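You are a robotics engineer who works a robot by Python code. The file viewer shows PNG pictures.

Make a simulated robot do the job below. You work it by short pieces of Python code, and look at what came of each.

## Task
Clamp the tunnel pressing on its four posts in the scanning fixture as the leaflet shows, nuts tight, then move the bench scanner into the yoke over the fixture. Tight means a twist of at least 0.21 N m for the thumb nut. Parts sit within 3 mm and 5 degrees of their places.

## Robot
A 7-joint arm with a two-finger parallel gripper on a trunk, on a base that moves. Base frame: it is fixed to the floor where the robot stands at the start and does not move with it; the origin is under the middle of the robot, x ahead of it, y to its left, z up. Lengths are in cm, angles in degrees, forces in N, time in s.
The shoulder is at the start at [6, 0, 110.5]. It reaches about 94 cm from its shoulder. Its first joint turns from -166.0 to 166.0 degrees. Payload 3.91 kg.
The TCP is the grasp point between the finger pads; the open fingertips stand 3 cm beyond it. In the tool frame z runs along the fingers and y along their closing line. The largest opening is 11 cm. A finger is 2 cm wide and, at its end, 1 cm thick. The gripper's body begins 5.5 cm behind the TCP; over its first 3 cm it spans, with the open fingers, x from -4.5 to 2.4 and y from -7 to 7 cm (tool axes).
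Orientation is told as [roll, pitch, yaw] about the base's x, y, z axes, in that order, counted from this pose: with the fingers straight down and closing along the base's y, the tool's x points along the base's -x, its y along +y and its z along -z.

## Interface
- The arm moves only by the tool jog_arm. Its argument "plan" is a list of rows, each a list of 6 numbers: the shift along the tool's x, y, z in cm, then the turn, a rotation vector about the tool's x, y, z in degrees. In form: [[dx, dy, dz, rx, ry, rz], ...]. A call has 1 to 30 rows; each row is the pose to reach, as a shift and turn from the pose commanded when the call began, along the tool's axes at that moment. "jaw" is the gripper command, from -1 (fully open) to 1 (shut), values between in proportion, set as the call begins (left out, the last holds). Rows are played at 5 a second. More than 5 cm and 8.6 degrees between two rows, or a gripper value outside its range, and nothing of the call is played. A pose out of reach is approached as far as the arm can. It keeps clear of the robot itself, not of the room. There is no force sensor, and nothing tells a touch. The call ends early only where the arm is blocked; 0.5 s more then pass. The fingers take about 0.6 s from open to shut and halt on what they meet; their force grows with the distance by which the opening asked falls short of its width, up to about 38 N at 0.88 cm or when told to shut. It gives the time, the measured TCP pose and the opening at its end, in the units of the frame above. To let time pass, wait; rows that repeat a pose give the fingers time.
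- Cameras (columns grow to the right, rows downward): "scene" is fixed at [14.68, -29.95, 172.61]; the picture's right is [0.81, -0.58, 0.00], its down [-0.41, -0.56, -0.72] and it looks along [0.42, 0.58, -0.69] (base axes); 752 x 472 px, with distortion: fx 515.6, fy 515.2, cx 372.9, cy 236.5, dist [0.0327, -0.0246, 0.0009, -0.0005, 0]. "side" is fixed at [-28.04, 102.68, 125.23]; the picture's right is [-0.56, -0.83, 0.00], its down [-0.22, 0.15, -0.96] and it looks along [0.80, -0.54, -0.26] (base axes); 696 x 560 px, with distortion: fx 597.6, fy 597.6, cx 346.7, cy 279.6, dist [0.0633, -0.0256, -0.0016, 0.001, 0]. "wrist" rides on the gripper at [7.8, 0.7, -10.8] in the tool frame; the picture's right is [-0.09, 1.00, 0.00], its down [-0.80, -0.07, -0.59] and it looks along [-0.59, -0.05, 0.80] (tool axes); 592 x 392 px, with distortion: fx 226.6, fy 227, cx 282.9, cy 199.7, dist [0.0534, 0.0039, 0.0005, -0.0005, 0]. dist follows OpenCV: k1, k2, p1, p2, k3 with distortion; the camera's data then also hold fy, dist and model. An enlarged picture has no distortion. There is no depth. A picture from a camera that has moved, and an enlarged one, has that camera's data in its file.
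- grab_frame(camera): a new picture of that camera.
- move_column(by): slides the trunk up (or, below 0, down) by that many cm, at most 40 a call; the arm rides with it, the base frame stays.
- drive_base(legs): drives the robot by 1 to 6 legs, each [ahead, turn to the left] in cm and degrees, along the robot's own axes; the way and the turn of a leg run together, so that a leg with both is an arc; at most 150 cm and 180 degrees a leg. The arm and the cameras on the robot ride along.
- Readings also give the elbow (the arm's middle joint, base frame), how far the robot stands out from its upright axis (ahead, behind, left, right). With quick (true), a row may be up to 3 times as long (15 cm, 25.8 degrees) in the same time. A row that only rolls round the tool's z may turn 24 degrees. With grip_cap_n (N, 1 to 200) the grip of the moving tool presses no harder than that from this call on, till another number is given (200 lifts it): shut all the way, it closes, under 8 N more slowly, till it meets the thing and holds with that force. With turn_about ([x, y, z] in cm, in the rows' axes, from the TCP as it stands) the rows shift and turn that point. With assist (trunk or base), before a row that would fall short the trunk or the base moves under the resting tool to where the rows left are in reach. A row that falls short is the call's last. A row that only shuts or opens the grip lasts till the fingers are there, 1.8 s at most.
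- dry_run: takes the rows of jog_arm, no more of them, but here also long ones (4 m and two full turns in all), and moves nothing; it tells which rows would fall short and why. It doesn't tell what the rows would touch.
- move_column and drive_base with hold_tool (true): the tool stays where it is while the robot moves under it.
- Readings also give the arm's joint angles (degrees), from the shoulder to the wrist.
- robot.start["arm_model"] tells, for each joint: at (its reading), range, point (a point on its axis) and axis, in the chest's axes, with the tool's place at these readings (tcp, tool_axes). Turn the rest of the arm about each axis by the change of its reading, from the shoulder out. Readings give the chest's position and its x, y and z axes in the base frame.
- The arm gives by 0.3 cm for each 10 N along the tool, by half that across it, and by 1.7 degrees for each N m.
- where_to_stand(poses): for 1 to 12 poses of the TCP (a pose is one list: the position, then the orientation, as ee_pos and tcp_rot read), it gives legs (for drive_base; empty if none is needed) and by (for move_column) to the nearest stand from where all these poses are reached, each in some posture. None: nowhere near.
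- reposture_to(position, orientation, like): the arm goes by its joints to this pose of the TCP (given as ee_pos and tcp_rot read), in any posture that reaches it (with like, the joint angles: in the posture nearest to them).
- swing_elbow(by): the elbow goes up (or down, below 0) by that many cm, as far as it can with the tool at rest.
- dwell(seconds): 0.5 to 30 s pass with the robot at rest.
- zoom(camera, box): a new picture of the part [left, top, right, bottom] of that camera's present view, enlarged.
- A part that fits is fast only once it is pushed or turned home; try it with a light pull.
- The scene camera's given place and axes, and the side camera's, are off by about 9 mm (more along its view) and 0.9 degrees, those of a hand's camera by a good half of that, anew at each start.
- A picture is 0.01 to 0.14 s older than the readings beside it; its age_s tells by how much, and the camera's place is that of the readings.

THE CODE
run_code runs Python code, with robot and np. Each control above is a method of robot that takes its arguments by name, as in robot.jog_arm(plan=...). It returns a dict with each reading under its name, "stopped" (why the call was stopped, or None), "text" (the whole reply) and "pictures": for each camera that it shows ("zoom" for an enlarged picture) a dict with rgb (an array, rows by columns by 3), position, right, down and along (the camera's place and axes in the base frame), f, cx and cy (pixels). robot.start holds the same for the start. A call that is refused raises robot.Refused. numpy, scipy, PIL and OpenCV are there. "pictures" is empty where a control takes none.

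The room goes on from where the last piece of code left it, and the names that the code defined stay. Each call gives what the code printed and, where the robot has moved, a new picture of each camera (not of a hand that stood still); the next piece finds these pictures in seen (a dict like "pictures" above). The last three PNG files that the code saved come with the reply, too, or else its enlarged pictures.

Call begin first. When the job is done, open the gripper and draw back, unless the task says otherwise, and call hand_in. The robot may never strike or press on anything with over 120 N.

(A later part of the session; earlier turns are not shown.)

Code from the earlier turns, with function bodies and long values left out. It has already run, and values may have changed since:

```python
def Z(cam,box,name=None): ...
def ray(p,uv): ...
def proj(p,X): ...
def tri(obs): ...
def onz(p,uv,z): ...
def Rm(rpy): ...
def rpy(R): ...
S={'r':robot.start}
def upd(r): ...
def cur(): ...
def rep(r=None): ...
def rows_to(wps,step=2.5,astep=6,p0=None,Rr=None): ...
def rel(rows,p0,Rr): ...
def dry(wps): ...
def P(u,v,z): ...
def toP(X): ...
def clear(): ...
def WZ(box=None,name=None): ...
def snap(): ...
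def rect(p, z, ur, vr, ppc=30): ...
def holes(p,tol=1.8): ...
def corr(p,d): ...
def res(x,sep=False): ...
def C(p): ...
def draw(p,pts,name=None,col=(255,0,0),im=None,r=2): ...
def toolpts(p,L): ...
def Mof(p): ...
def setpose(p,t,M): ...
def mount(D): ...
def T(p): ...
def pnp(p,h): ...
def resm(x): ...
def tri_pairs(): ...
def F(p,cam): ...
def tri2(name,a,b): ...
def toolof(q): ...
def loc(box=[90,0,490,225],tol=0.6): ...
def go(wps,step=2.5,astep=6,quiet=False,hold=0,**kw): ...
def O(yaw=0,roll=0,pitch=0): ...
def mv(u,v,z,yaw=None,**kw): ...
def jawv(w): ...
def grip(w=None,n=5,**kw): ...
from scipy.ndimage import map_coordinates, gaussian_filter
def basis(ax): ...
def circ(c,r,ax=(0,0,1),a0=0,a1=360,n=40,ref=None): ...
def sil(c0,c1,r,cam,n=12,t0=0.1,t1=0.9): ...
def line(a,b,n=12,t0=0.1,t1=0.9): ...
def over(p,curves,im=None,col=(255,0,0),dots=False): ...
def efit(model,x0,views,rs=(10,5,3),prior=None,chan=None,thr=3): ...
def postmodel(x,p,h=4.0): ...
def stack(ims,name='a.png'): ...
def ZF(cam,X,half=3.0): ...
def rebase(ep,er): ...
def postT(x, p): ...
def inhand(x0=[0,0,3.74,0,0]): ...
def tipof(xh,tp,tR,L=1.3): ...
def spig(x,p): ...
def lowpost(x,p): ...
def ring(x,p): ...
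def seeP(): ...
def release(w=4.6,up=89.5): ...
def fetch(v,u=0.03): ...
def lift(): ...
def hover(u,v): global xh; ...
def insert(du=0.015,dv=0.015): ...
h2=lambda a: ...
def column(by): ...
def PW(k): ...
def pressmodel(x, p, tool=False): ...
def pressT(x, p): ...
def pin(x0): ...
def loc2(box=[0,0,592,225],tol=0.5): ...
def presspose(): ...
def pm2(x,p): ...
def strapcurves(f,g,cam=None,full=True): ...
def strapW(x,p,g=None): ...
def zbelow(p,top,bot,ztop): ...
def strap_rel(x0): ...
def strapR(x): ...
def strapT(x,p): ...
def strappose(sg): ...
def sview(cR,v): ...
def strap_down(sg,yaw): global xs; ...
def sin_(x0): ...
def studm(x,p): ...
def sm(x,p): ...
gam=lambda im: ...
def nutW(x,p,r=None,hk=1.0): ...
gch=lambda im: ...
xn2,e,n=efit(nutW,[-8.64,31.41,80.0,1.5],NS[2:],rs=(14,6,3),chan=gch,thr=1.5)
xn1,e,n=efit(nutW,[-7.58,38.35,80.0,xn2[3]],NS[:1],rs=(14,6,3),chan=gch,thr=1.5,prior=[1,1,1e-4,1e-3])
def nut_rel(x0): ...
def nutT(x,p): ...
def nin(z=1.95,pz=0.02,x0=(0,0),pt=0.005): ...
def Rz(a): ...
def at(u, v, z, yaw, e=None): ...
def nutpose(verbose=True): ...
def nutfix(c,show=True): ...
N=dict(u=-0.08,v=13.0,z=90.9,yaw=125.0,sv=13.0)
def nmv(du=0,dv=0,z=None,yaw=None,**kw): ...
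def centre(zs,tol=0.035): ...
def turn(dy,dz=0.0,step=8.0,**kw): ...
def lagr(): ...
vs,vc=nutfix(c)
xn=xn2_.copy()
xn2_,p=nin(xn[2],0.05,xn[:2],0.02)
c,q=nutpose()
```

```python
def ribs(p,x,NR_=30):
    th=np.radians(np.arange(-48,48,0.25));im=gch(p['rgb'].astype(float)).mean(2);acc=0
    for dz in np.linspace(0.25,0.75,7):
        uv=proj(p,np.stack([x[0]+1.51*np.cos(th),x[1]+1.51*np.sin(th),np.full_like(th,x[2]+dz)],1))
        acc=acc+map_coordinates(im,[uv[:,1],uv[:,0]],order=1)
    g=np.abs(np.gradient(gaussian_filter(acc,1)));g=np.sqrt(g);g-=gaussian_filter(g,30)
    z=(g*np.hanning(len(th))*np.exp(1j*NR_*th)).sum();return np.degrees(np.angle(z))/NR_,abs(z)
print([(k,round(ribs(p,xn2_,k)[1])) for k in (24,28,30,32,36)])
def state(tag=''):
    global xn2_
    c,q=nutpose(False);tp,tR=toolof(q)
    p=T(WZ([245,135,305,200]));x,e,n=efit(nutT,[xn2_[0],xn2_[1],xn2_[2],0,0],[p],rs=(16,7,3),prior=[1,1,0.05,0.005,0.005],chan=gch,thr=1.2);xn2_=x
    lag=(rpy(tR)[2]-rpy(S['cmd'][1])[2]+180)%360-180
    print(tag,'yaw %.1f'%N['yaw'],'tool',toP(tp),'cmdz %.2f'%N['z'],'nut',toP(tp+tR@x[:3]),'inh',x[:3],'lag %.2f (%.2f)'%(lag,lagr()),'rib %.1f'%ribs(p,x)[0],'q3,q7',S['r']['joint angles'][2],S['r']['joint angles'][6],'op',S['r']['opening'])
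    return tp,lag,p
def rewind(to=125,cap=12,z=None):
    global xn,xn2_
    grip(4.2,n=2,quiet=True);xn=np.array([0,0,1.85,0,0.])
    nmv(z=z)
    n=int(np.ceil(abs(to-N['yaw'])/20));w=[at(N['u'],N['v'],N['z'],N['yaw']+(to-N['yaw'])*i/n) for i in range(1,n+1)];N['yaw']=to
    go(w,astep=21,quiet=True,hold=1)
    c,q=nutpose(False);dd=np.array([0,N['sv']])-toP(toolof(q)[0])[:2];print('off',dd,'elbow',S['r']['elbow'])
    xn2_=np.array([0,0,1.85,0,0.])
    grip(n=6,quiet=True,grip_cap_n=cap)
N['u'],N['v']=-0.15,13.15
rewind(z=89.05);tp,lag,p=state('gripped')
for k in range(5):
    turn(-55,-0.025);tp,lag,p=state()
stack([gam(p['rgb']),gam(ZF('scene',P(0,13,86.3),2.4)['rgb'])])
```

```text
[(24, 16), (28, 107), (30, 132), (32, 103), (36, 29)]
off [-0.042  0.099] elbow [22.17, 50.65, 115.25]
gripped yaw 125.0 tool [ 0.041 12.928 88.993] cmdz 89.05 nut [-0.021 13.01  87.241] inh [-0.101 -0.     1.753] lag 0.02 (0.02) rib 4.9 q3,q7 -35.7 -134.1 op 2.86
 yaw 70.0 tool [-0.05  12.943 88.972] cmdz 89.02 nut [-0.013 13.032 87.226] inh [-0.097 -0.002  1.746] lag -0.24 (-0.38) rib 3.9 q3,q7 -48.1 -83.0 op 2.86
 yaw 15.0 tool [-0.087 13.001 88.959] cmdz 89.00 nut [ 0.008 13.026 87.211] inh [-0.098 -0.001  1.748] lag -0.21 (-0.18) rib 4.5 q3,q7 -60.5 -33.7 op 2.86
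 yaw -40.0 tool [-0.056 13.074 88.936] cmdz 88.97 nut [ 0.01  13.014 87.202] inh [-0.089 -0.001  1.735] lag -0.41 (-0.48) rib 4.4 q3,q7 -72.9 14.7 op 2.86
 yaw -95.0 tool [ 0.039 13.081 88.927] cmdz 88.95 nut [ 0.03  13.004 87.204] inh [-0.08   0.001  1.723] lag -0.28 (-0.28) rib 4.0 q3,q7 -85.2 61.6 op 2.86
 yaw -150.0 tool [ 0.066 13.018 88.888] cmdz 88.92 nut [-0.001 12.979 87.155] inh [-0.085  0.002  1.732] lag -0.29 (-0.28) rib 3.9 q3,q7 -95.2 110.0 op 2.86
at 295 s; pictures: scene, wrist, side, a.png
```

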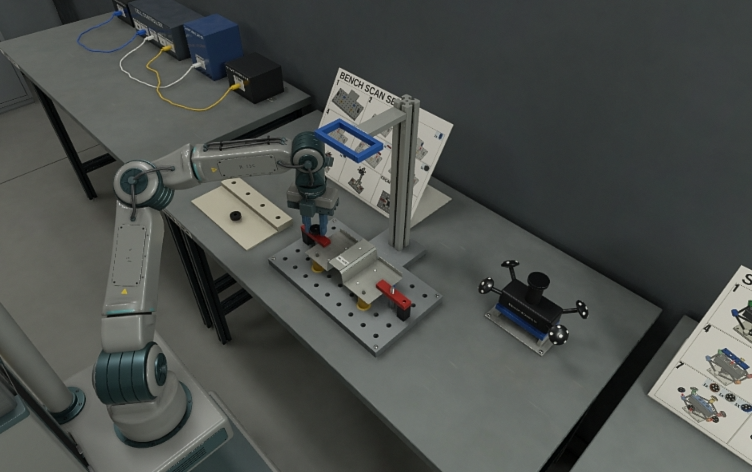

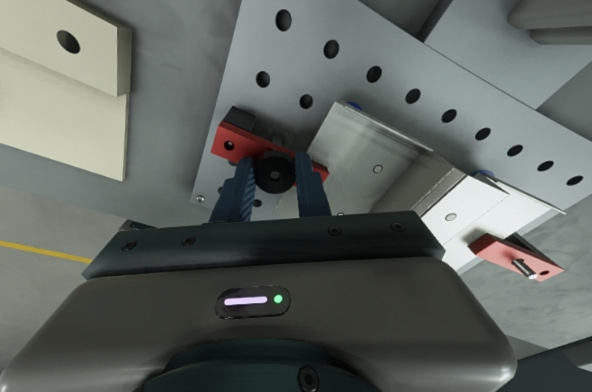

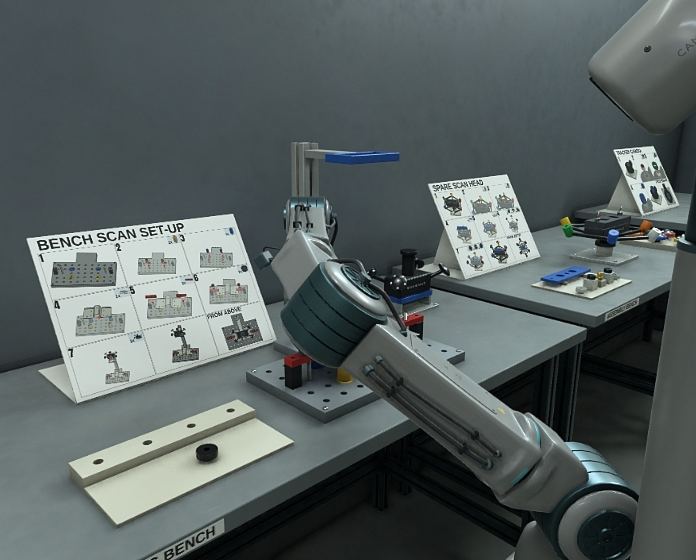

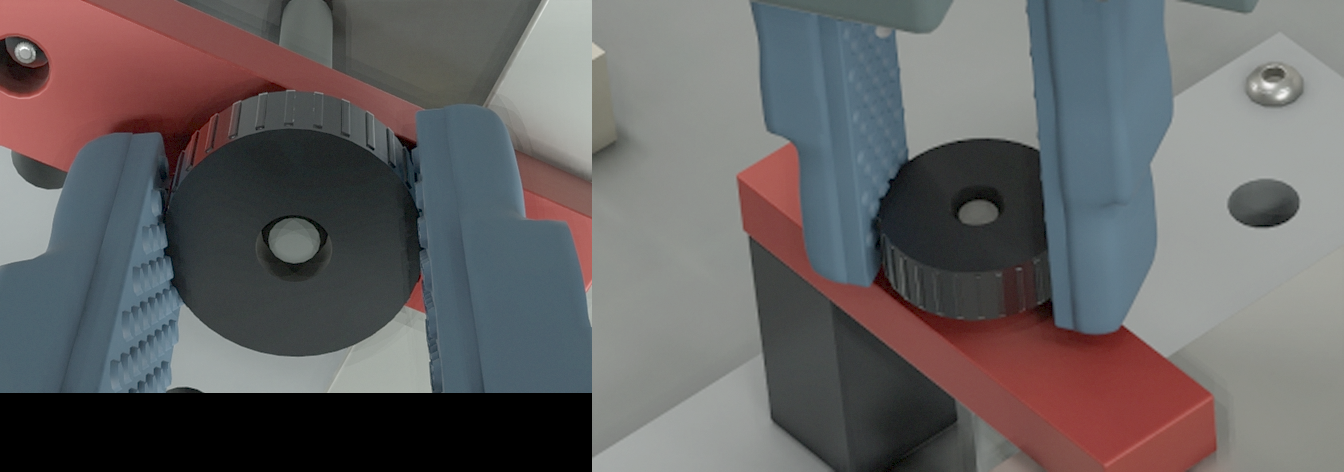

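```python
def stroke(znut,start=125,n=5,da=55,cap=12):
    rewind(start,cap,z=znut+1.9);tp,lag,p=state('gripped');r0=ribs(p,xn2_)[0];z0=tp[2]
    for k in range(n):
        turn(-da,-0.125*da/360);tp,lag,p=state();r1=ribs(p,xn2_)[0]
        if lag>0.15 or abs((r1-r0+6)%12-6)>2: print('SNUG?');return True,p,z0-tp[2]
        r0=r1
    return False,p,z0-tp[2]
N['u'],N['v']=-0.17,13.2
zn=87.13
for i in range(2):
    s_,p,dz=stroke(zn);zn-=0.096
    if s_: break
stack([gam(p['rgb']),gam(ZF('scene',P(0,13,86.3),2.4)['rgb'])])
```

```text
off [-0.041 -0.028] elbow [22.15, 50.99, 114.94]
gripped yaw 125.0 tool [ 0.005 12.987 88.994] cmdz 89.03 nut [-0.011 13.001 87.144] inh [-0.012 -0.     1.85 ] lag 0.01 (0.12) rib 3.7 q3,q7 -36.5 -134.3 op 2.9
 yaw 70.0 tool [-0.01  13.008 88.976] cmdz 89.01 nut [-0.006 13.031 87.121] inh [-0.016 -0.     1.855] lag -0.32 (-0.38) rib 2.7 q3,q7 -47.1 -82.8 op 2.9
 yaw 15.0 tool [-0.015 13.056 88.961] cmdz 88.99 nut [ 0.002 13.052 87.108] inh [-0.006 -0.005  1.853] lag -0.42 (-0.48) rib 3.1 q3,q7 -60.2 -33.3 op 2.9
 yaw -40.0 tool [-0.054 13.072 88.945] cmdz 88.97 nut [ 0.031 13.009 87.1  ] inh [-0.105  0.006  1.846] lag -0.39 (-0.48) rib -1.9 q3,q7 -73.4 14.4 op 2.89
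SNUG?
at 307 s; pictures: scene, wrist, side, a.png
```

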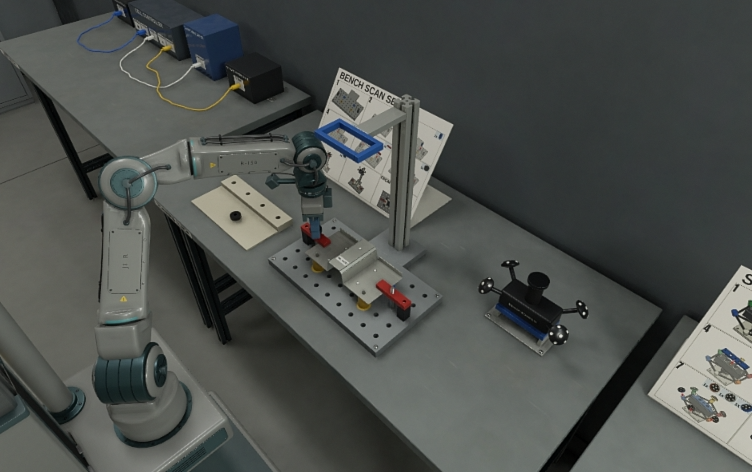

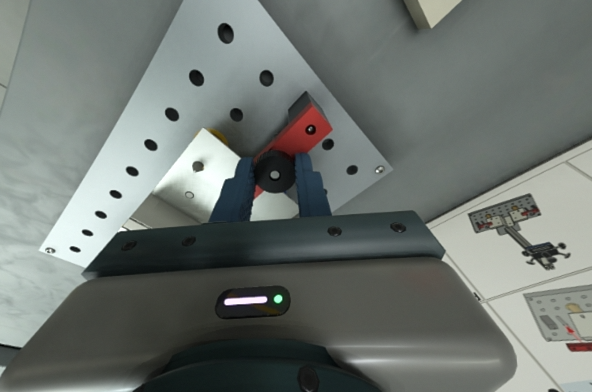

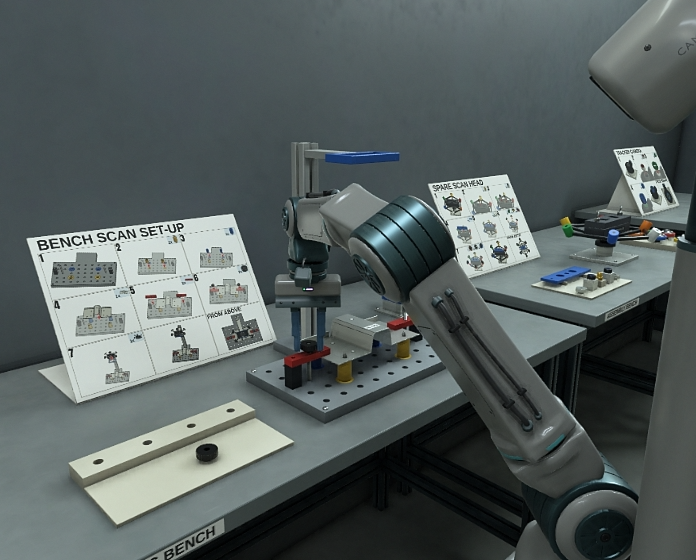

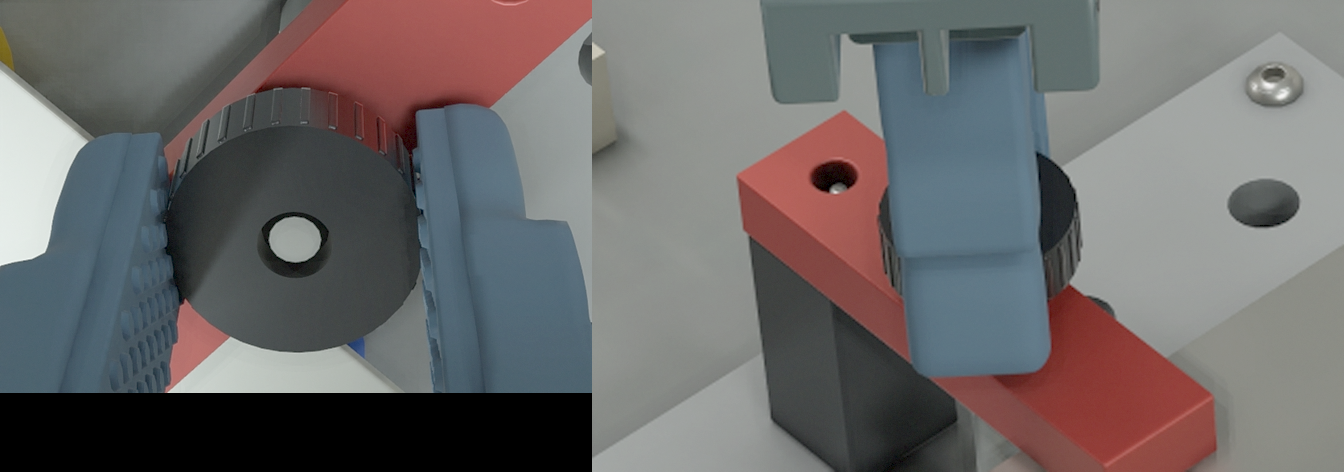

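```python
def run(n,da=55,lim=0.12):
    for k in range(n):
        turn(-da,-0.125*da/360);tp,lag,p=state()
        if lag>lim: print('SNUG');return True,p
    return False,p
N['u'],N['v']=-0.12,13.14
s_,p=run(2)
zn=87.04
for i in range(2):
    if s_: break
    rewind(125,12,z=zn+1.9);state('gripped');s_,p=run(5);zn-=0.096
stack([gam(p['rgb']),gam(ZF('scene',P(0,13,86.3),2.4)['rgb'])])
```

```text
yaw -95.0 tool [ 0.037 13.096 88.931] cmdz 88.95 nut [ 0.03  13.001 87.099] inh [-0.095  0.001  1.831] lag -0.06 (-0.08) rib -2.0 q3,q7 -85.1 61.7 op 2.86
 yaw -150.0 tool [ 0.087 13.03  88.905] cmdz 88.93 nut [-0.    12.979 87.062] inh [-0.103  0.002  1.843] lag -0.16 (-0.28) rib -2.4 q3,q7 -95.1 110.1 op 2.86
off [-0.065  0.069] elbow [22.52, 50.91, 114.81]
gripped yaw 125.0 tool [ 0.048 12.919 88.911] cmdz 88.94 nut [-0.014 13.006 87.05 ] inh [-0.105 -0.001  1.861] lag -0.16 (-0.18) rib -3.0 q3,q7 -37.2 -134.4 op 2.91
 yaw 70.0 tool [-0.032 12.91  88.884] cmdz 88.92 nut [-0.006 13.008 87.038] inh [-0.097  0.003  1.846] lag 0.05 (0.02) rib -3.8 q3,q7 -47.3 -83.3 op 2.91
 yaw 15.0 tool [-0.085 12.982 88.884] cmdz 88.90 nut [ 0.008 13.014 87.029] inh [-0.096  0.002  1.854] lag -0.06 (-0.18) rib -3.7 q3,q7 -60.2 -33.6 op 2.91
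 yaw -40.0 tool [-0.044 13.059 88.87 ] cmdz 88.88 nut [ 0.012 13.014 87.017] inh [-0.071  0.001  1.853] lag -0.34 (-0.48) rib -5.0 q3,q7 -73.2 14.5 op 2.92
 yaw -95.0 tool [ 0.03  13.078 88.86 ] cmdz 88.86 nut [ 0.025 13.008 87.026] inh [-0.074  0.002  1.834] lag -0.31 (-0.28) rib 5.7 q3,q7 -85.1 61.7 op 2.88
 yaw -150.0 tool [ 0.1   13.032 88.839] cmdz 88.84 nut [ 0.016 12.987 86.997] inh [-0.104  0.001  1.841] lag -0.42 (-0.38) rib 4.2 q3,q7 -95.3 110.0 op 2.88
off [-0.009  0.12 ] elbow [22.11, 50.59, 114.97]
gripped yaw 125.0 tool [ 0.033 12.925 88.729] cmdz 88.84 nut [-0.02  13.006 86.945] inh [-0.088 -0.003  1.784] lag 0.08 (0.22) rib 4.2 q3,q7 -35.2 -134.2 op 2.92
 yaw 70.0 tool [-0.041 12.927 88.722] cmdz 88.82 nut [-0.014 13.015 86.949] inh [-0.081  0.002  1.773] lag -0.33 (-0.28) rib 2.9 q3,q7 -47.6 -83.2 op 2.92
 yaw 15.0 tool [-0.087 13.009 88.714] cmdz 88.81 nut [ 0.003 13.035 86.931] inh [-0.084  0.001  1.783] lag -0.14 (-0.18) rib 3.4 q3,q7 -59.0 -33.2 op 2.91
 yaw -40.0 tool [-0.028 13.048 88.686] cmdz 88.79 nut [ 0.023 13.015 86.922] inh [-0.065  0.002  1.765] lag -0.11 (-0.08) rib 2.7 q3,q7 -72.4 14.4 op 2.91
 yaw -95.0 tool [ 0.022 13.087 88.692] cmdz 88.77 nut [ 0.023 13.021 86.944] inh [-0.069  0.005  1.748] lag -0.27 (-0.28) rib 1.0 q3,q7 -84.8 61.8 op 2.92
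 yaw -150.0 tool [ 0.128 13.05  88.663] cmdz 88.75 nut [ 0.01  12.982 86.883] inh [-0.138  0.002  1.78 ] lag -0.37 (-0.48) rib -1.6 q3,q7 -94.7 110.3 op 2.87
at 343 s; pictures: scene, wrist, side, a.png
```

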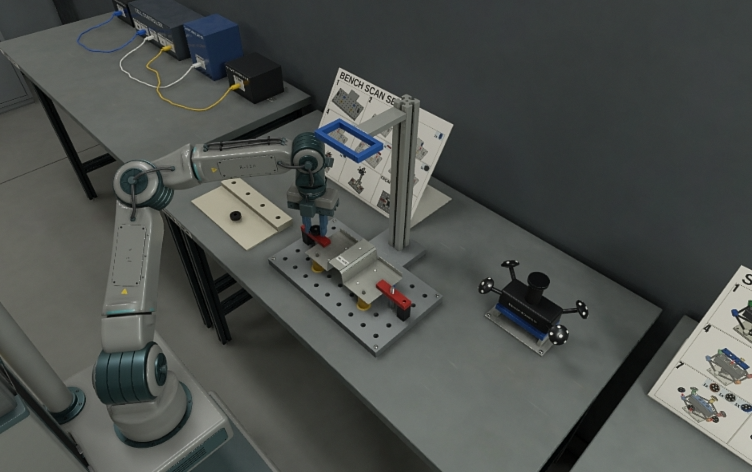

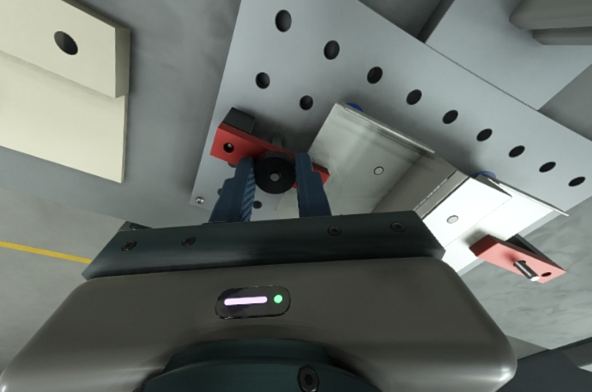

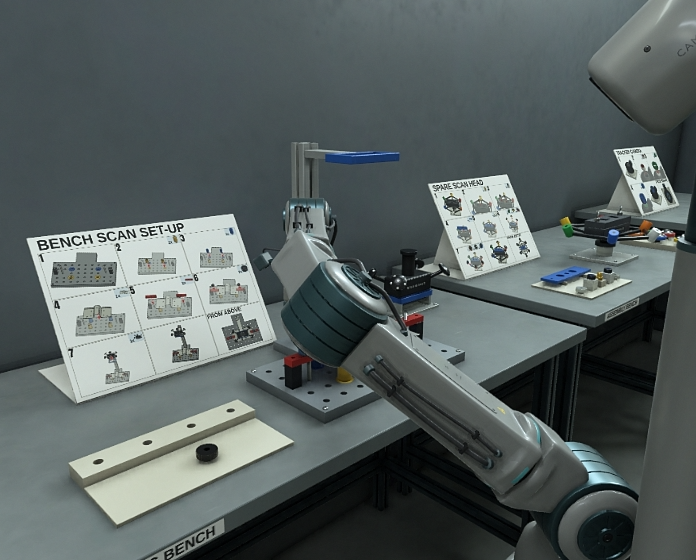

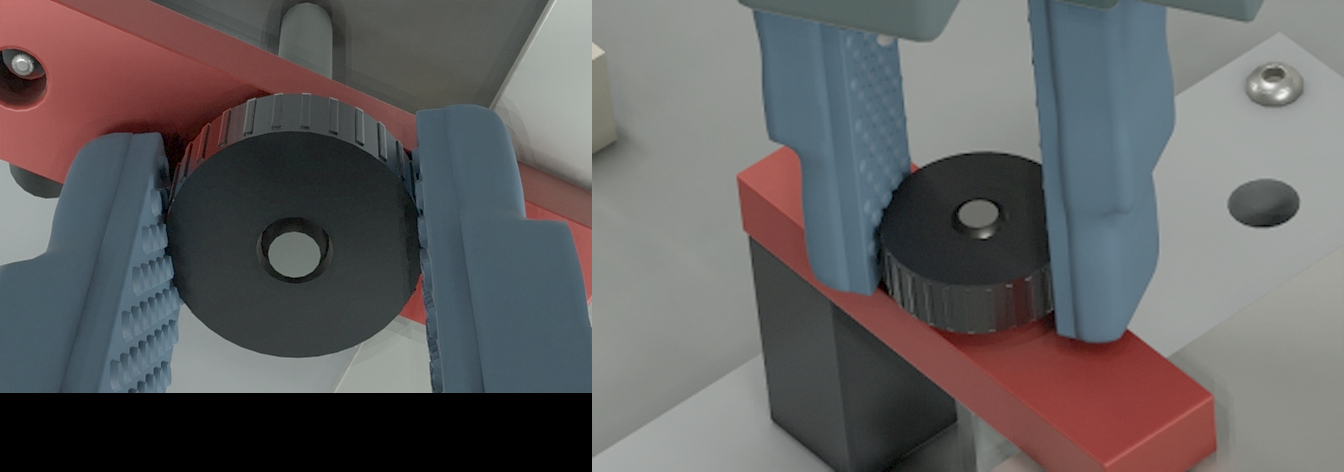

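```python
N['u'],N['v']=-0.13,13.15
rewind(125,12,z=88.78);state('gripped')
vs=ZF('side',P(0,13,85.8),1.9)
s_,p=run(11,25,0.2)
stack([gam(vs['rgb']),gam(p['rgb']),gam(ZF('side',P(0,13,85.8),1.9)['rgb'])])
```

```text
off [-0.07   0.047] elbow [22.18, 51.08, 115.04]
gripped yaw 125.0 tool [ 0.036 12.94  88.733] cmdz 88.78 nut [-0.011 12.999 86.9  ] inh [-0.079  0.002  1.833] lag 0.03 (0.02) rib -2.0 q3,q7 -36.8 -134.4 op 2.91
 yaw 100.0 tool [-0.002 12.941 88.715] cmdz 88.77 nut [-0.019 13.012 86.884] inh [-0.078  0.004  1.831] lag -0.02 (0.02) rib -2.1 q3,q7 -40.4 -110.5 op 2.91
 yaw 75.0 tool [-0.034 12.954 88.676] cmdz 88.76 nut [-0.02  13.024 86.854] inh [-0.074  0.004  1.822] lag -0.14 (-0.18) rib -2.8 q3,q7 -45.9 -87.5 op 2.91
 yaw 50.0 tool [-0.025 12.975 88.691] cmdz 88.75 nut [ 0.003 13.018 86.86 ] inh [-0.054  0.002  1.83 ] lag -0.25 (-0.28) rib 5.7 q3,q7 -51.7 -64.8 op 2.87
 yaw 25.0 tool [-0.052 13.01  88.695] cmdz 88.75 nut [-0.002 13.031 86.857] inh [-0.056 -0.002  1.837] lag 0.04 (0.12) rib 3.5 q3,q7 -57.3 -42.6 op 2.84
 yaw 0.0 tool [-0.016 13.019 88.691] cmdz 88.74 nut [ 0.011 13.014 86.854] inh [-0.03  -0.006  1.837] lag 0.21 (0.22) rib 1.9 q3,q7 -63.2 -20.7 op 2.87
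SNUG
at 356 s; pictures: scene, wrist, side, a.png
```

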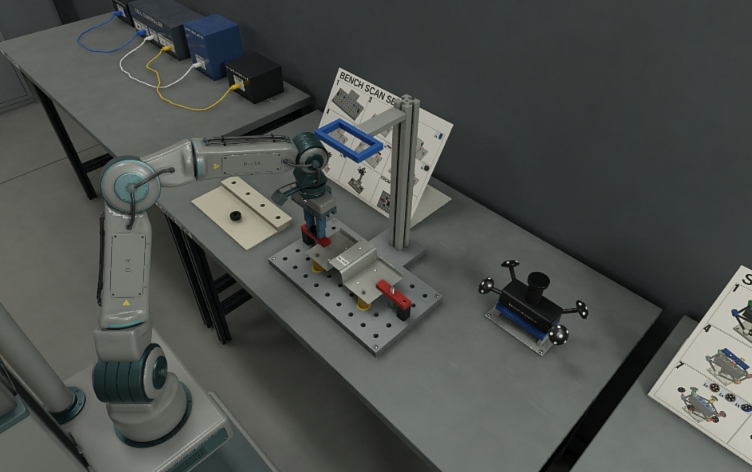

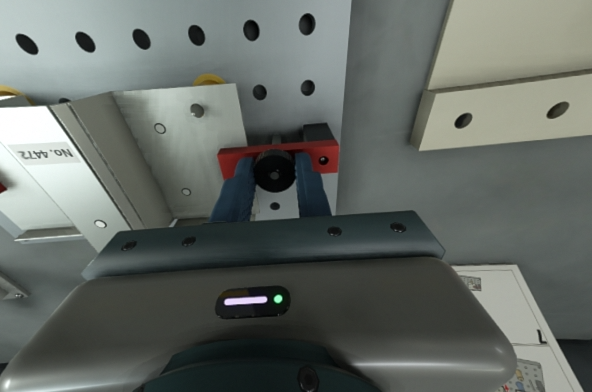

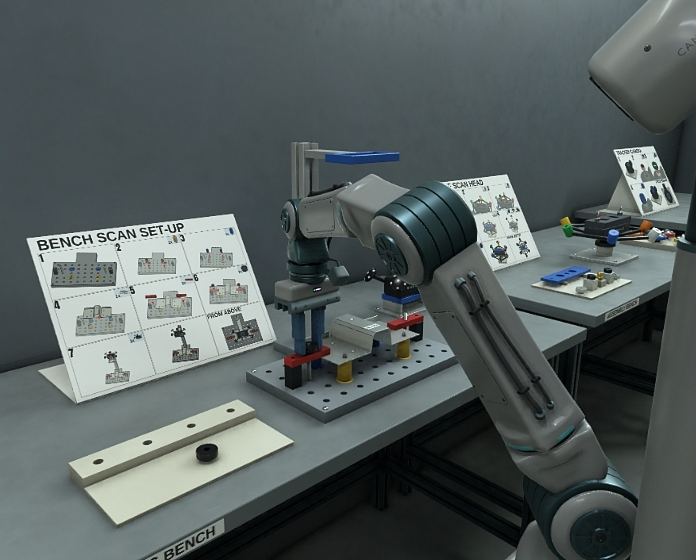

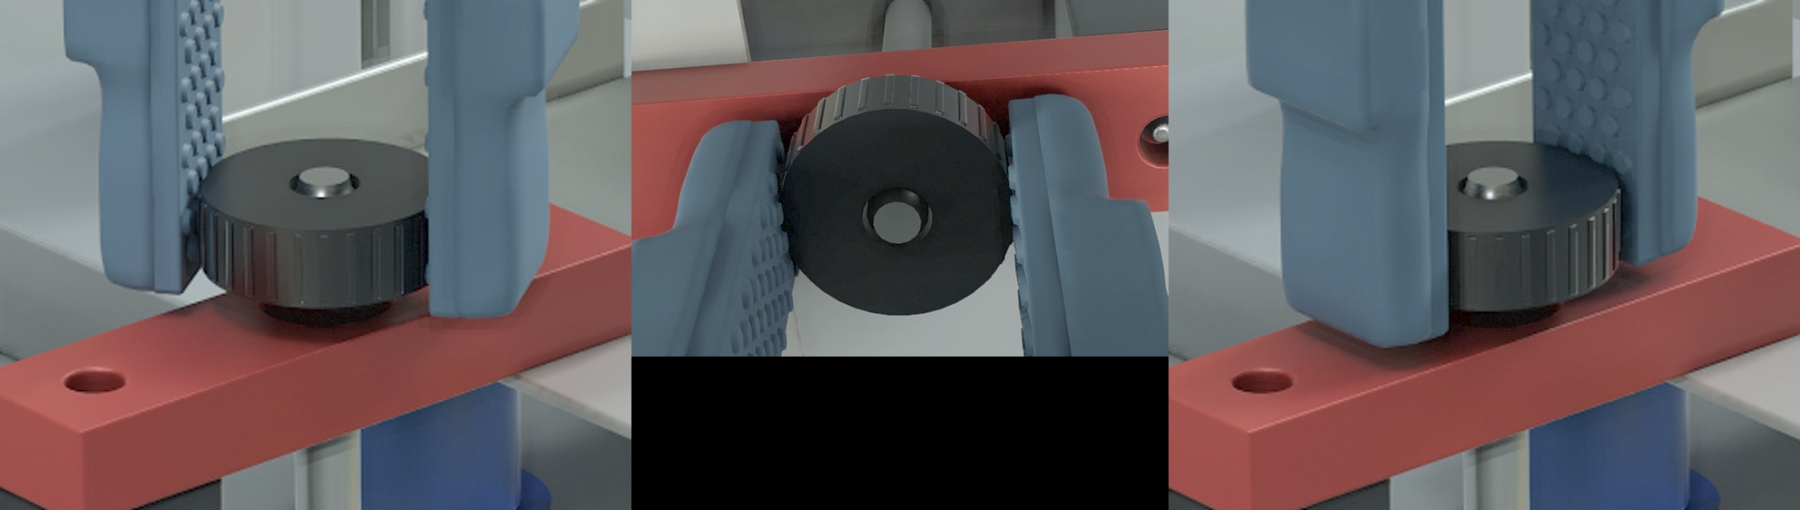

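```python
for k in range(5):
    turn(-3,0);tp,lag,p=state()
stack([gam(p['rgb'])])
```

```text
yaw -3.0 tool [-0.016 13.026 88.688] cmdz 88.74 nut [ 0.008 13.02  86.849] inh [-0.026 -0.004  1.839] lag 0.51 (0.42) rib 1.8 q3,q7 -63.7 -18.2 op 2.86
 yaw -6.0 tool [-0.012 13.018 88.688] cmdz 88.74 nut [ 0.013 13.011 86.844] inh [-0.028 -0.004  1.844] lag 0.08 (0.02) rib 1.7 q3,q7 -64.3 -15.2 op 2.86
 yaw -9.0 tool [-0.007 13.023 88.682] cmdz 88.74 nut [ 0.015 13.013 86.839] inh [-0.025 -0.005  1.843] lag 0.50 (0.32) rib 1.5 q3,q7 -64.8 -12.7 op 2.86
 yaw -12.0 tool [ 0.009 13.023 88.678] cmdz 88.74 nut [ 0.02  13.014 86.829] inh [-0.014 -0.004  1.849] lag 0.26 (0.32) rib 0.6 q3,q7 -65.4 -10.0 op 2.91
 yaw -15.0 tool [ 0.021 13.025 88.678] cmdz 88.74 nut [ 0.017 13.021 86.837] inh [ 0.001 -0.002  1.842] lag 0.66 (0.62) rib -1.0 q3,q7 -66.0 -7.5 op 2.89
at 358 s; pictures: scene, wrist, side, a.png
```

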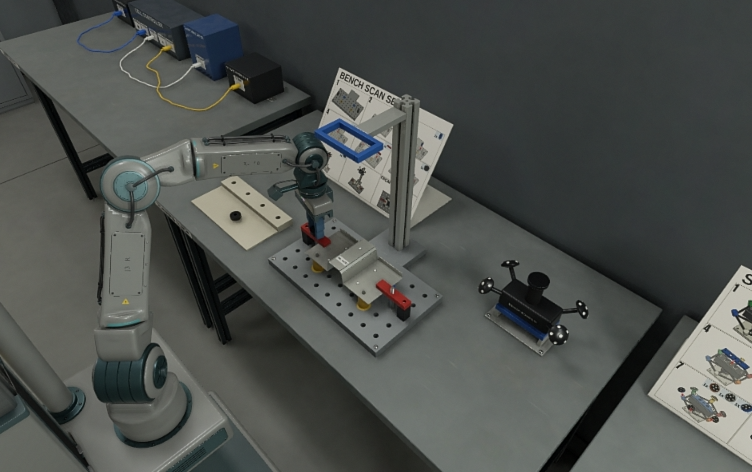

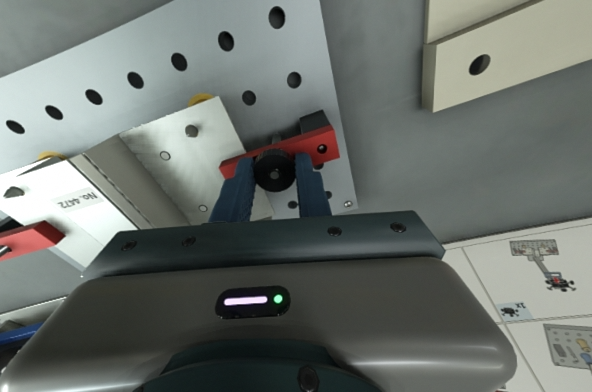

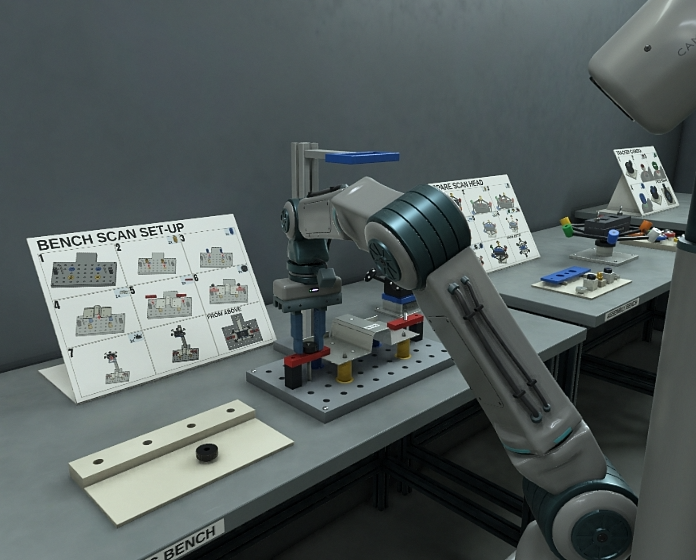

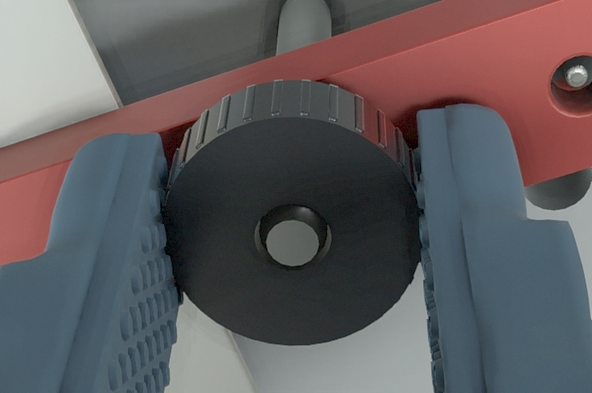

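```python
for k in range(3):
    turn(-3,0);tp,lag,p=state('12N')
grip(n=4,quiet=True,grip_cap_n=18);state('18N')
for k in range(8):
    turn(-3,0);tp,lag,p=state('18N')
    if lag>1.1: break
stack([gam(p['rgb']),ZF('side',P(0,0,84),10)['rgb']])
```

```text
12N yaw -18.0 tool [ 0.03  13.019 88.673] cmdz 88.74 nut [ 0.021 13.014 86.833] inh [ 0.003 -0.002  1.84 ] lag 0.17 (0.12) rib -3.2 q3,q7 -66.6 -4.5 op 2.9
12N yaw -21.0 tool [-0.039 13.03  88.675] cmdz 88.74 nut [ 0.018 13.013 86.839] inh [-0.057  0.001  1.836] lag -0.03 (0.02) rib 5.6 q3,q7 -67.3 -1.7 op 2.93
12N yaw -24.0 tool [-0.027 13.032 88.682] cmdz 88.74 nut [ 0.021 13.013 86.848] inh [-0.049 -0.001  1.833] lag 0.51 (0.32) rib 3.3 q3,q7 -67.9 0.7 op 2.98
18N yaw -24.0 tool [-0.037 13.034 88.678] cmdz 88.74 nut [ 0.014 13.018 86.846] inh [-0.048  0.004  1.832] lag -0.15 (0.02) rib 2.9 q3,q7 -67.9 1.1 op 2.92
18N yaw -27.0 tool [-0.025 13.034 88.675] cmdz 88.74 nut [ 0.023 13.013 86.841] inh [-0.05   0.001  1.834] lag 0.56 (0.42) rib 0.8 q3,q7 -69.6 2.5 op 2.93
18N yaw -30.0 tool [-0.034 13.041 88.679] cmdz 88.74 nut [ 0.013 13.015 86.847] inh [-0.049  0.     1.832] lag 0.15 (0.22) rib -2.1 q3,q7 -70.2 5.5 op 2.93
18N yaw -33.0 tool [-0.013 13.036 88.662] cmdz 88.74 nut [ 0.022 13.011 86.83 ] inh [-0.04  -0.002  1.832] lag 0.40 (0.42) rib -4.5 q3,q7 -70.8 8.0 op 2.93
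18N yaw -36.0 tool [-0.003 13.03  88.666] cmdz 88.74 nut [ 0.022 13.011 86.834] inh [-0.027 -0.     1.832] lag -0.16 (-0.28) rib 4.0 q3,q7 -71.5 11.1 op 2.89
18N yaw -39.0 tool [-0.054 13.065 88.675] cmdz 88.74 nut [ 0.023 13.008 86.841] inh [-0.09   0.005  1.835] lag 0.26 (0.22) rib 1.7 q3,q7 -72.1 13.5 op 2.88
18N yaw -42.0 tool [-0.047 13.074 88.673] cmdz 88.74 nut [ 0.02  13.013 86.848] inh [-0.086  0.002  1.825] lag 0.24 (0.22) rib -1.4 q3,q7 -72.6 16.2 op 2.85
18N yaw -45.0 tool [-0.045 13.076 88.673] cmdz 88.74 nut [ 0.021 13.008 86.841] inh [-0.089 -0.     1.833] lag 0.36 (0.32) rib -2.4 q3,q7 -73.2 18.7 op 2.84
18N yaw -48.0 tool [-0.045 13.076 88.672] cmdz 88.74 nut [ 0.015 13.007 86.843] inh [-0.086 -0.001  1.83 ] lag 0.59 (0.62) rib -2.7 q3,q7 -73.7 21.1 op 2.84
at 365 s; pictures: scene, wrist, side, a.png
```

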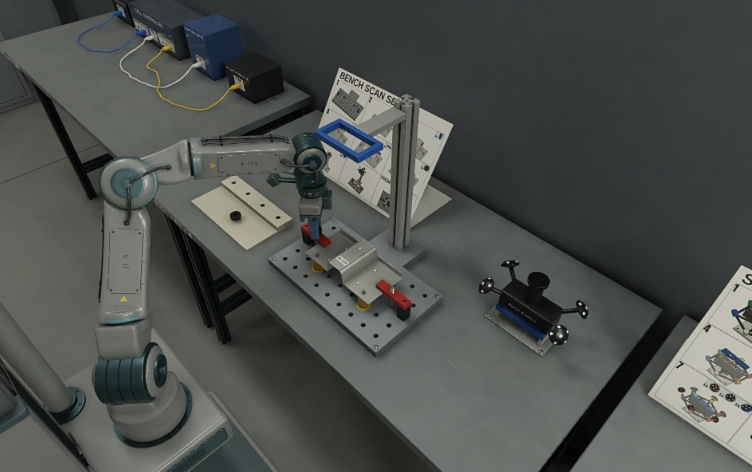

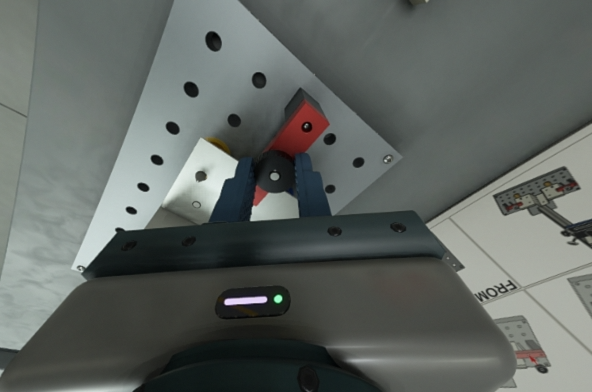

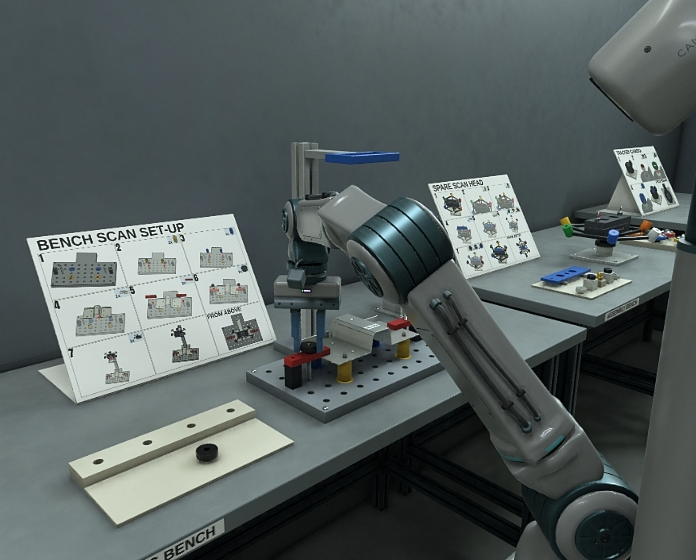

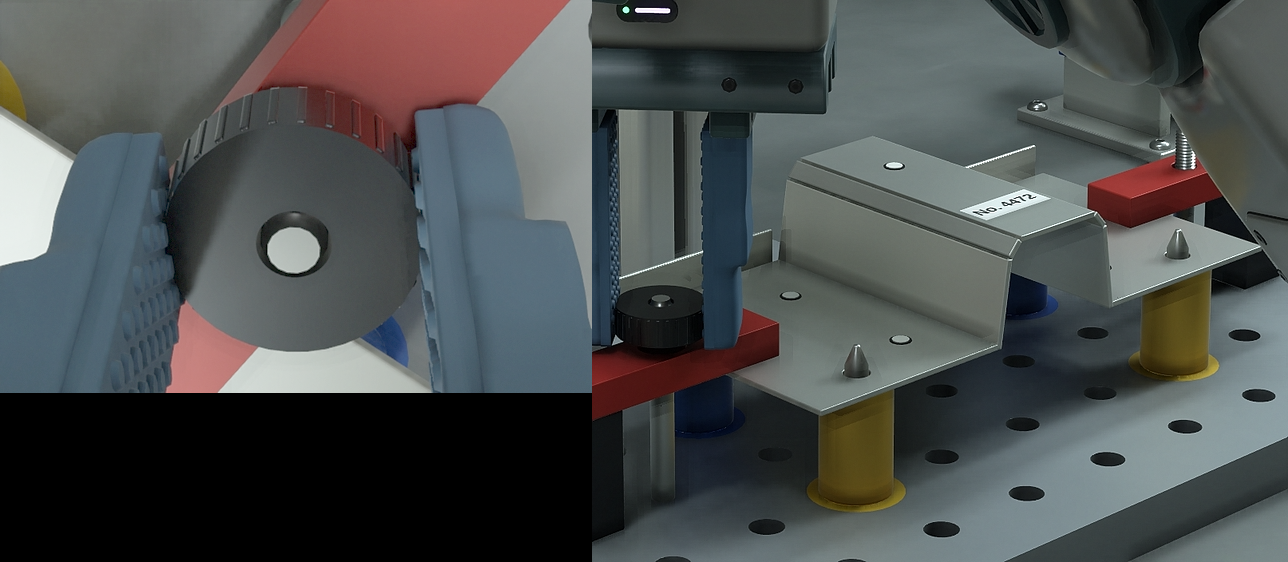

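```python
for k in range(8):
    turn(-2,0);tp,lag,p=state('18N')
    if lag>1.2: break
stack([gam(p['rgb'])])
```

```text
18N yaw -50.0 tool [-0.036 13.078 88.672] cmdz 88.74 nut [ 0.019 13.011 86.853] inh [-0.083  0.001  1.82 ] lag 0.44 (0.42) rib -2.9 q3,q7 -74.1 23.1 op 2.84
18N yaw -52.0 tool [-0.033 13.083 88.676] cmdz 88.74 nut [ 0.017 13.017 86.866] inh [-0.079  0.001  1.81 ] lag 0.63 (0.72) rib -3.1 q3,q7 -74.5 24.7 op 2.84
18N yaw -54.0 tool [-0.032 13.087 88.671] cmdz 88.74 nut [ 0.015 13.018 86.86 ] inh [-0.079 -0.001  1.812] lag 0.42 (0.32) rib -3.2 q3,q7 -75.6 26.2 op 2.84
18N yaw -56.0 tool [-0.019 13.08  88.676] cmdz 88.74 nut [ 0.023 13.013 86.868] inh [-0.076  0.     1.808] lag 0.50 (0.42) rib -3.5 q3,q7 -76.0 27.9 op 2.84
18N yaw -58.0 tool [-0.032 13.082 88.667] cmdz 88.74 nut [ 0.021 13.013 86.867] inh [-0.084  0.003  1.801] lag 0.35 (0.42) rib -4.2 q3,q7 -76.4 29.7 op 2.84
18N yaw -60.0 tool [-0.038 13.083 88.669] cmdz 88.74 nut [ 0.013 13.011 86.869] inh [-0.084  0.002  1.8  ] lag 0.39 (0.32) rib -4.0 q3,q7 -76.8 31.4 op 2.84
18N yaw -62.0 tool [-0.03  13.09  88.667] cmdz 88.74 nut [ 0.017 13.017 86.871] inh [-0.082  0.002  1.796] lag 0.41 (0.42) rib -4.2 q3,q7 -77.2 33.2 op 2.84
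18N yaw -64.0 tool [-0.024 13.094 88.662] cmdz 88.74 nut [ 0.02  13.016 86.863] inh [-0.085  0.002  1.8  ] lag 0.42 (0.52) rib -4.4 q3,q7 -77.5 34.9 op 2.84
at 369 s; pictures: scene, wrist, side, a.png
```

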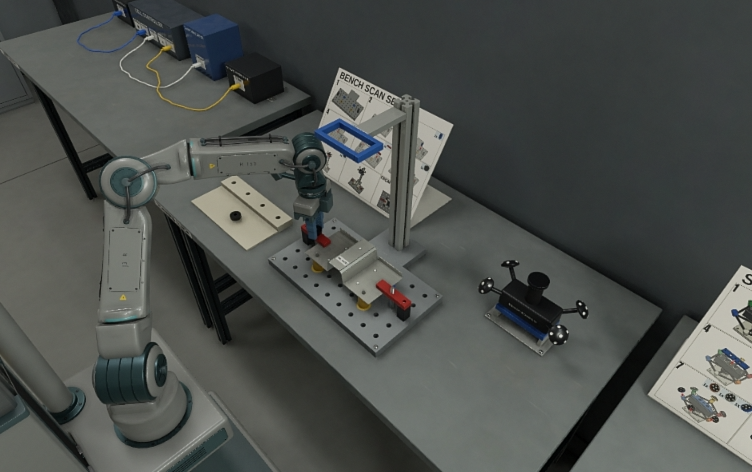

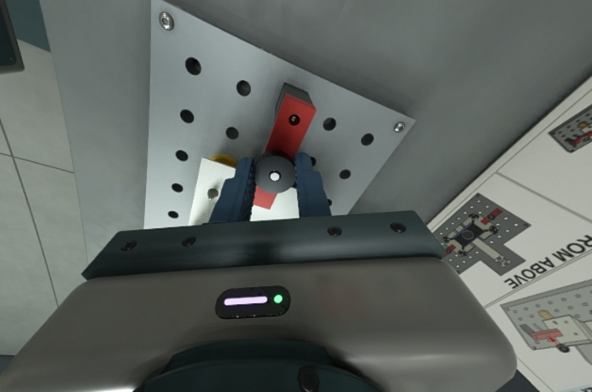

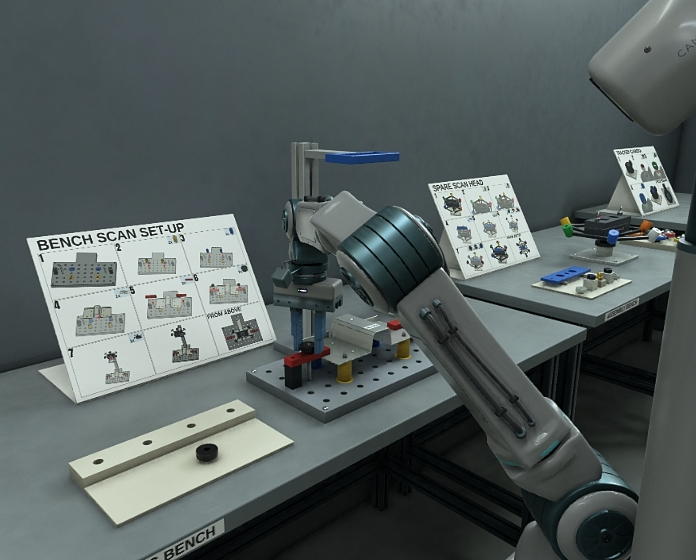

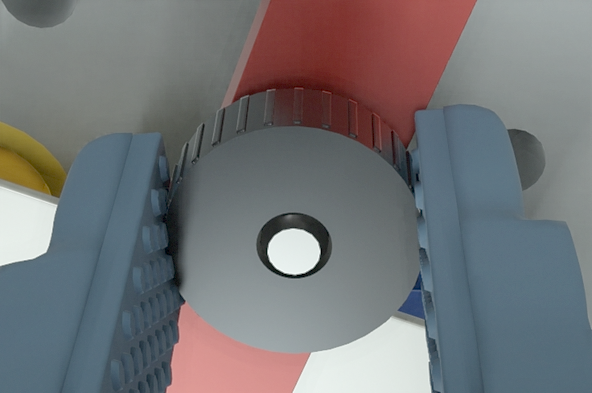

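```python
r0=ribs(p,xn2_)[0];ns=0
for k in range(16):
    turn(-3,0);tp,lag,p=state('18N');r1=ribs(p,xn2_)[0]
    ns+=abs((r1-r0+6)%12-6)>1.6;r0=r1
    if lag>1.2 or ns>=2: break
grip(4.2,n=3,quiet=True);turn(12,0)
for k in range(6):
    turn(-3,0);tp,lag,p=state('open')
stack([gam(p['rgb'])])
```

```text
18N yaw -67.0 tool [-0.019 13.097 88.668] cmdz 88.74 nut [ 0.022 13.012 86.866] inh [-0.09   0.001  1.803] lag 0.31 (0.32) rib -4.5 q3,q7 -78.1 37.7 op 2.84
18N yaw -70.0 tool [-0.006 13.101 88.665] cmdz 88.74 nut [ 0.032 13.009 86.855] inh [-0.095  0.002  1.81 ] lag 0.79 (0.72) rib -4.6 q3,q7 -78.6 40.0 op 2.84
18N yaw -73.0 tool [-0.013 13.099 88.663] cmdz 88.74 nut [ 0.02  13.01  86.861] inh [-0.09   0.002  1.803] lag 0.76 (0.52) rib -4.9 q3,q7 -79.9 42.3 op 2.84
18N yaw -76.0 tool [-0.013 13.104 88.667] cmdz 88.74 nut [ 0.012 13.019 86.874] inh [-0.082  0.001  1.794] lag 0.61 (0.52) rib -5.0 q3,q7 -80.5 44.9 op 2.84
18N yaw -79.0 tool [-0.005 13.106 88.664] cmdz 88.74 nut [ 0.018 13.014 86.867] inh [-0.088  0.002  1.797] lag 0.64 (0.52) rib -5.3 q3,q7 -81.0 47.6 op 2.84
18N yaw -82.0 tool [-0.008 13.131 88.661] cmdz 88.74 nut [ 0.016 13.023 86.868] inh [-0.103  0.006  1.793] lag 0.83 (0.52) rib 5.8 q3,q7 -81.6 50.3 op 2.88
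18N yaw -85.0 tool [ 0.017 13.058 88.67 ] cmdz 88.74 nut [ 0.025 13.021 86.884] inh [-0.043 -0.001  1.786] lag 0.21 (0.22) rib 2.6 q3,q7 -82.0 53.0 op 2.93
18N yaw -88.0 tool [ 0.015 13.06  88.668] cmdz 88.74 nut [ 0.025 13.024 86.884] inh [-0.037  0.004  1.784] lag 0.81 (0.52) rib 0.5 q3,q7 -82.6 55.4 op 2.93
open yaw -79.0 tool [ 0.01  13.087 88.658] cmdz 88.74 nut [ 0.023 13.017 86.876] inh [-0.072 -0.002  1.782] lag 0.02 (0.02) rib -3.2 q3,q7 -81.2 47.9 op 4.21
open yaw -82.0 tool [ 0.014 13.097 88.656] cmdz 88.74 nut [ 0.02  13.017 86.877] inh [-0.081 -0.007  1.779] lag 0.05 (-0.08) rib 5.8 q3,q7 -81.7 50.6 op 4.21
open yaw -85.0 tool [ 0.036 13.108 88.667] cmdz 88.74 nut [ 0.025 13.024 86.889] inh [-0.084 -0.021  1.778] lag -0.04 (0.02) rib 2.7 q3,q7 -82.3 53.3 op 4.21
open yaw -88.0 tool [ 0.049 13.14  88.631] cmdz 88.74 nut [ 0.023 13.023 86.872] inh [-0.114 -0.033  1.76 ] lag 0.05 (-0.08) rib -0.4 q3,q7 -82.8 56.0 op 4.21
open yaw -91.0 tool [ 0.027 13.123 88.672] cmdz 88.74 nut [ 0.031 13.032 86.906] inh [-0.088  0.004  1.766] lag -0.07 (-0.08) rib -3.4 q3,q7 -83.4 58.6 op 4.21
open yaw -94.0 tool [ 0.021 13.105 88.687] cmdz 88.74 nut [ 0.024 13.026 86.895] inh [-0.077  0.006  1.792] lag -0.05 (-0.08) rib 5.5 q3,q7 -83.9 61.3 op 4.21
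at 378 s; pictures: scene, wrist, side, a.png
```

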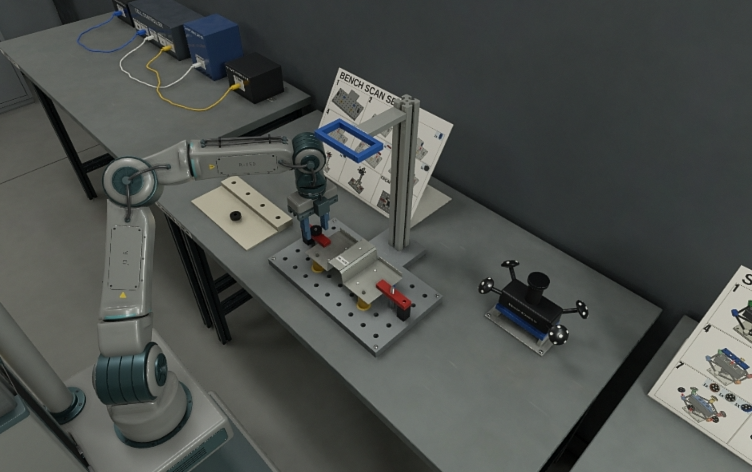

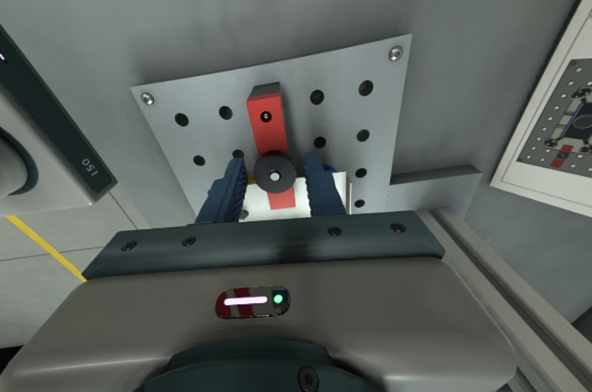

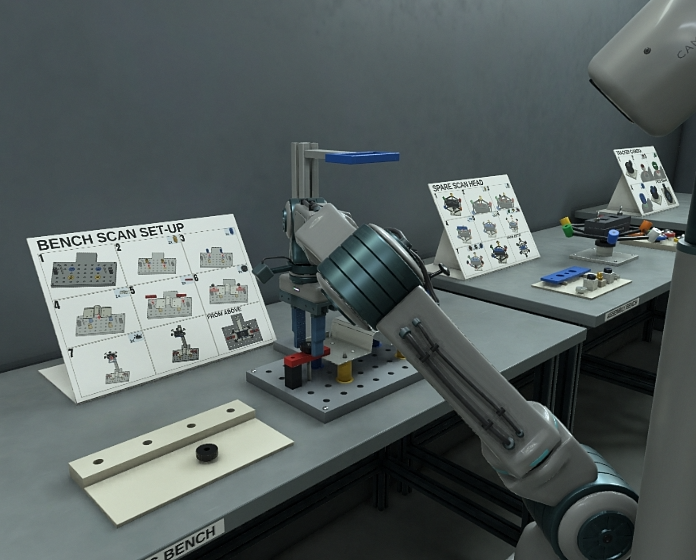

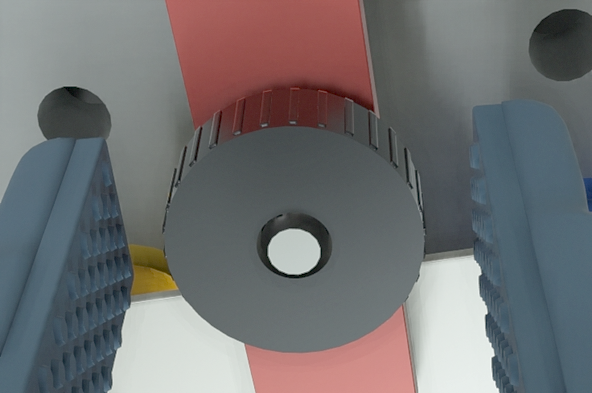

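```python
nmv(z=90.9,step=1)
go([(P(-8,24,91),O(-40)),(P(xn1[0]-0.12,xn1[1]+0.1,86),O(0))],step=2.5,jaw=jawv(4.6),hold=1)
r=upd(robot.swing_elbow(by=8));print(r['joint angles'],r['elbow'])
x,d,pw=nut_rel(xn1)
c=toP(S['cmd'][0]);mv(c[0]+d[0],c[1]+d[1],83.4,step=1);x,d,pw=nut_rel(xn1)
c=toP(S['cmd'][0]);mv(c[0]+d[0],c[1]+d[1],81.9,step=0.4);x,d,pw=nut_rel(xn1)
stack([over(dict(pw,rgb=gam(pw['rgb'])),nutW(x,pw,xn2[3]),dots=True),ZF('side',P(*xn1[:3]),3)['rgb']])
```

```text
P [-7.664 38.15  85.95 ] rot [0.1, 0.1, 9.0] err [ 0.099 -0.286 -0.05 ] [ 0.083  0.115 -0.177] open 4.63 q [-78.3, 32.0, -66.6, 92.4, 30.3, 75.9, 7.0] clr 34.0
[-39.3, 18.6, -9.1, 92.3, 3.2, 69.4, 29.5] [19.01, 53.96, 115.07]
nut-tool [ 0.006  0.11  -5.921] 0.26 81
P [-7.59  38.421 83.29 ] rot [0.1, 0.1, 8.9] err [ 0.14  -0.115 -0.11 ] [ 0.083  0.114 -0.277] open 4.63 q [-39.5, 19.9, -9.0, 94.9, 3.6, 65.6, 29.4] clr 31.5
nut-tool [ 0.045 -0.104 -3.274] 0.26 80
P [-7.463 38.391 81.8  ] rot [0.1, 0.1, 8.9] err [ 0.209 -0.03  -0.1  ] [ 0.083  0.114 -0.277] open 4.63 q [-39.3, 20.6, -8.9, 96.3, 3.7, 63.4, 29.2] clr 31.6
nut-tool [-0.065 -0.032 -1.723] 0.68 81
at 386 s; pictures: scene, wrist, side, a.png
```

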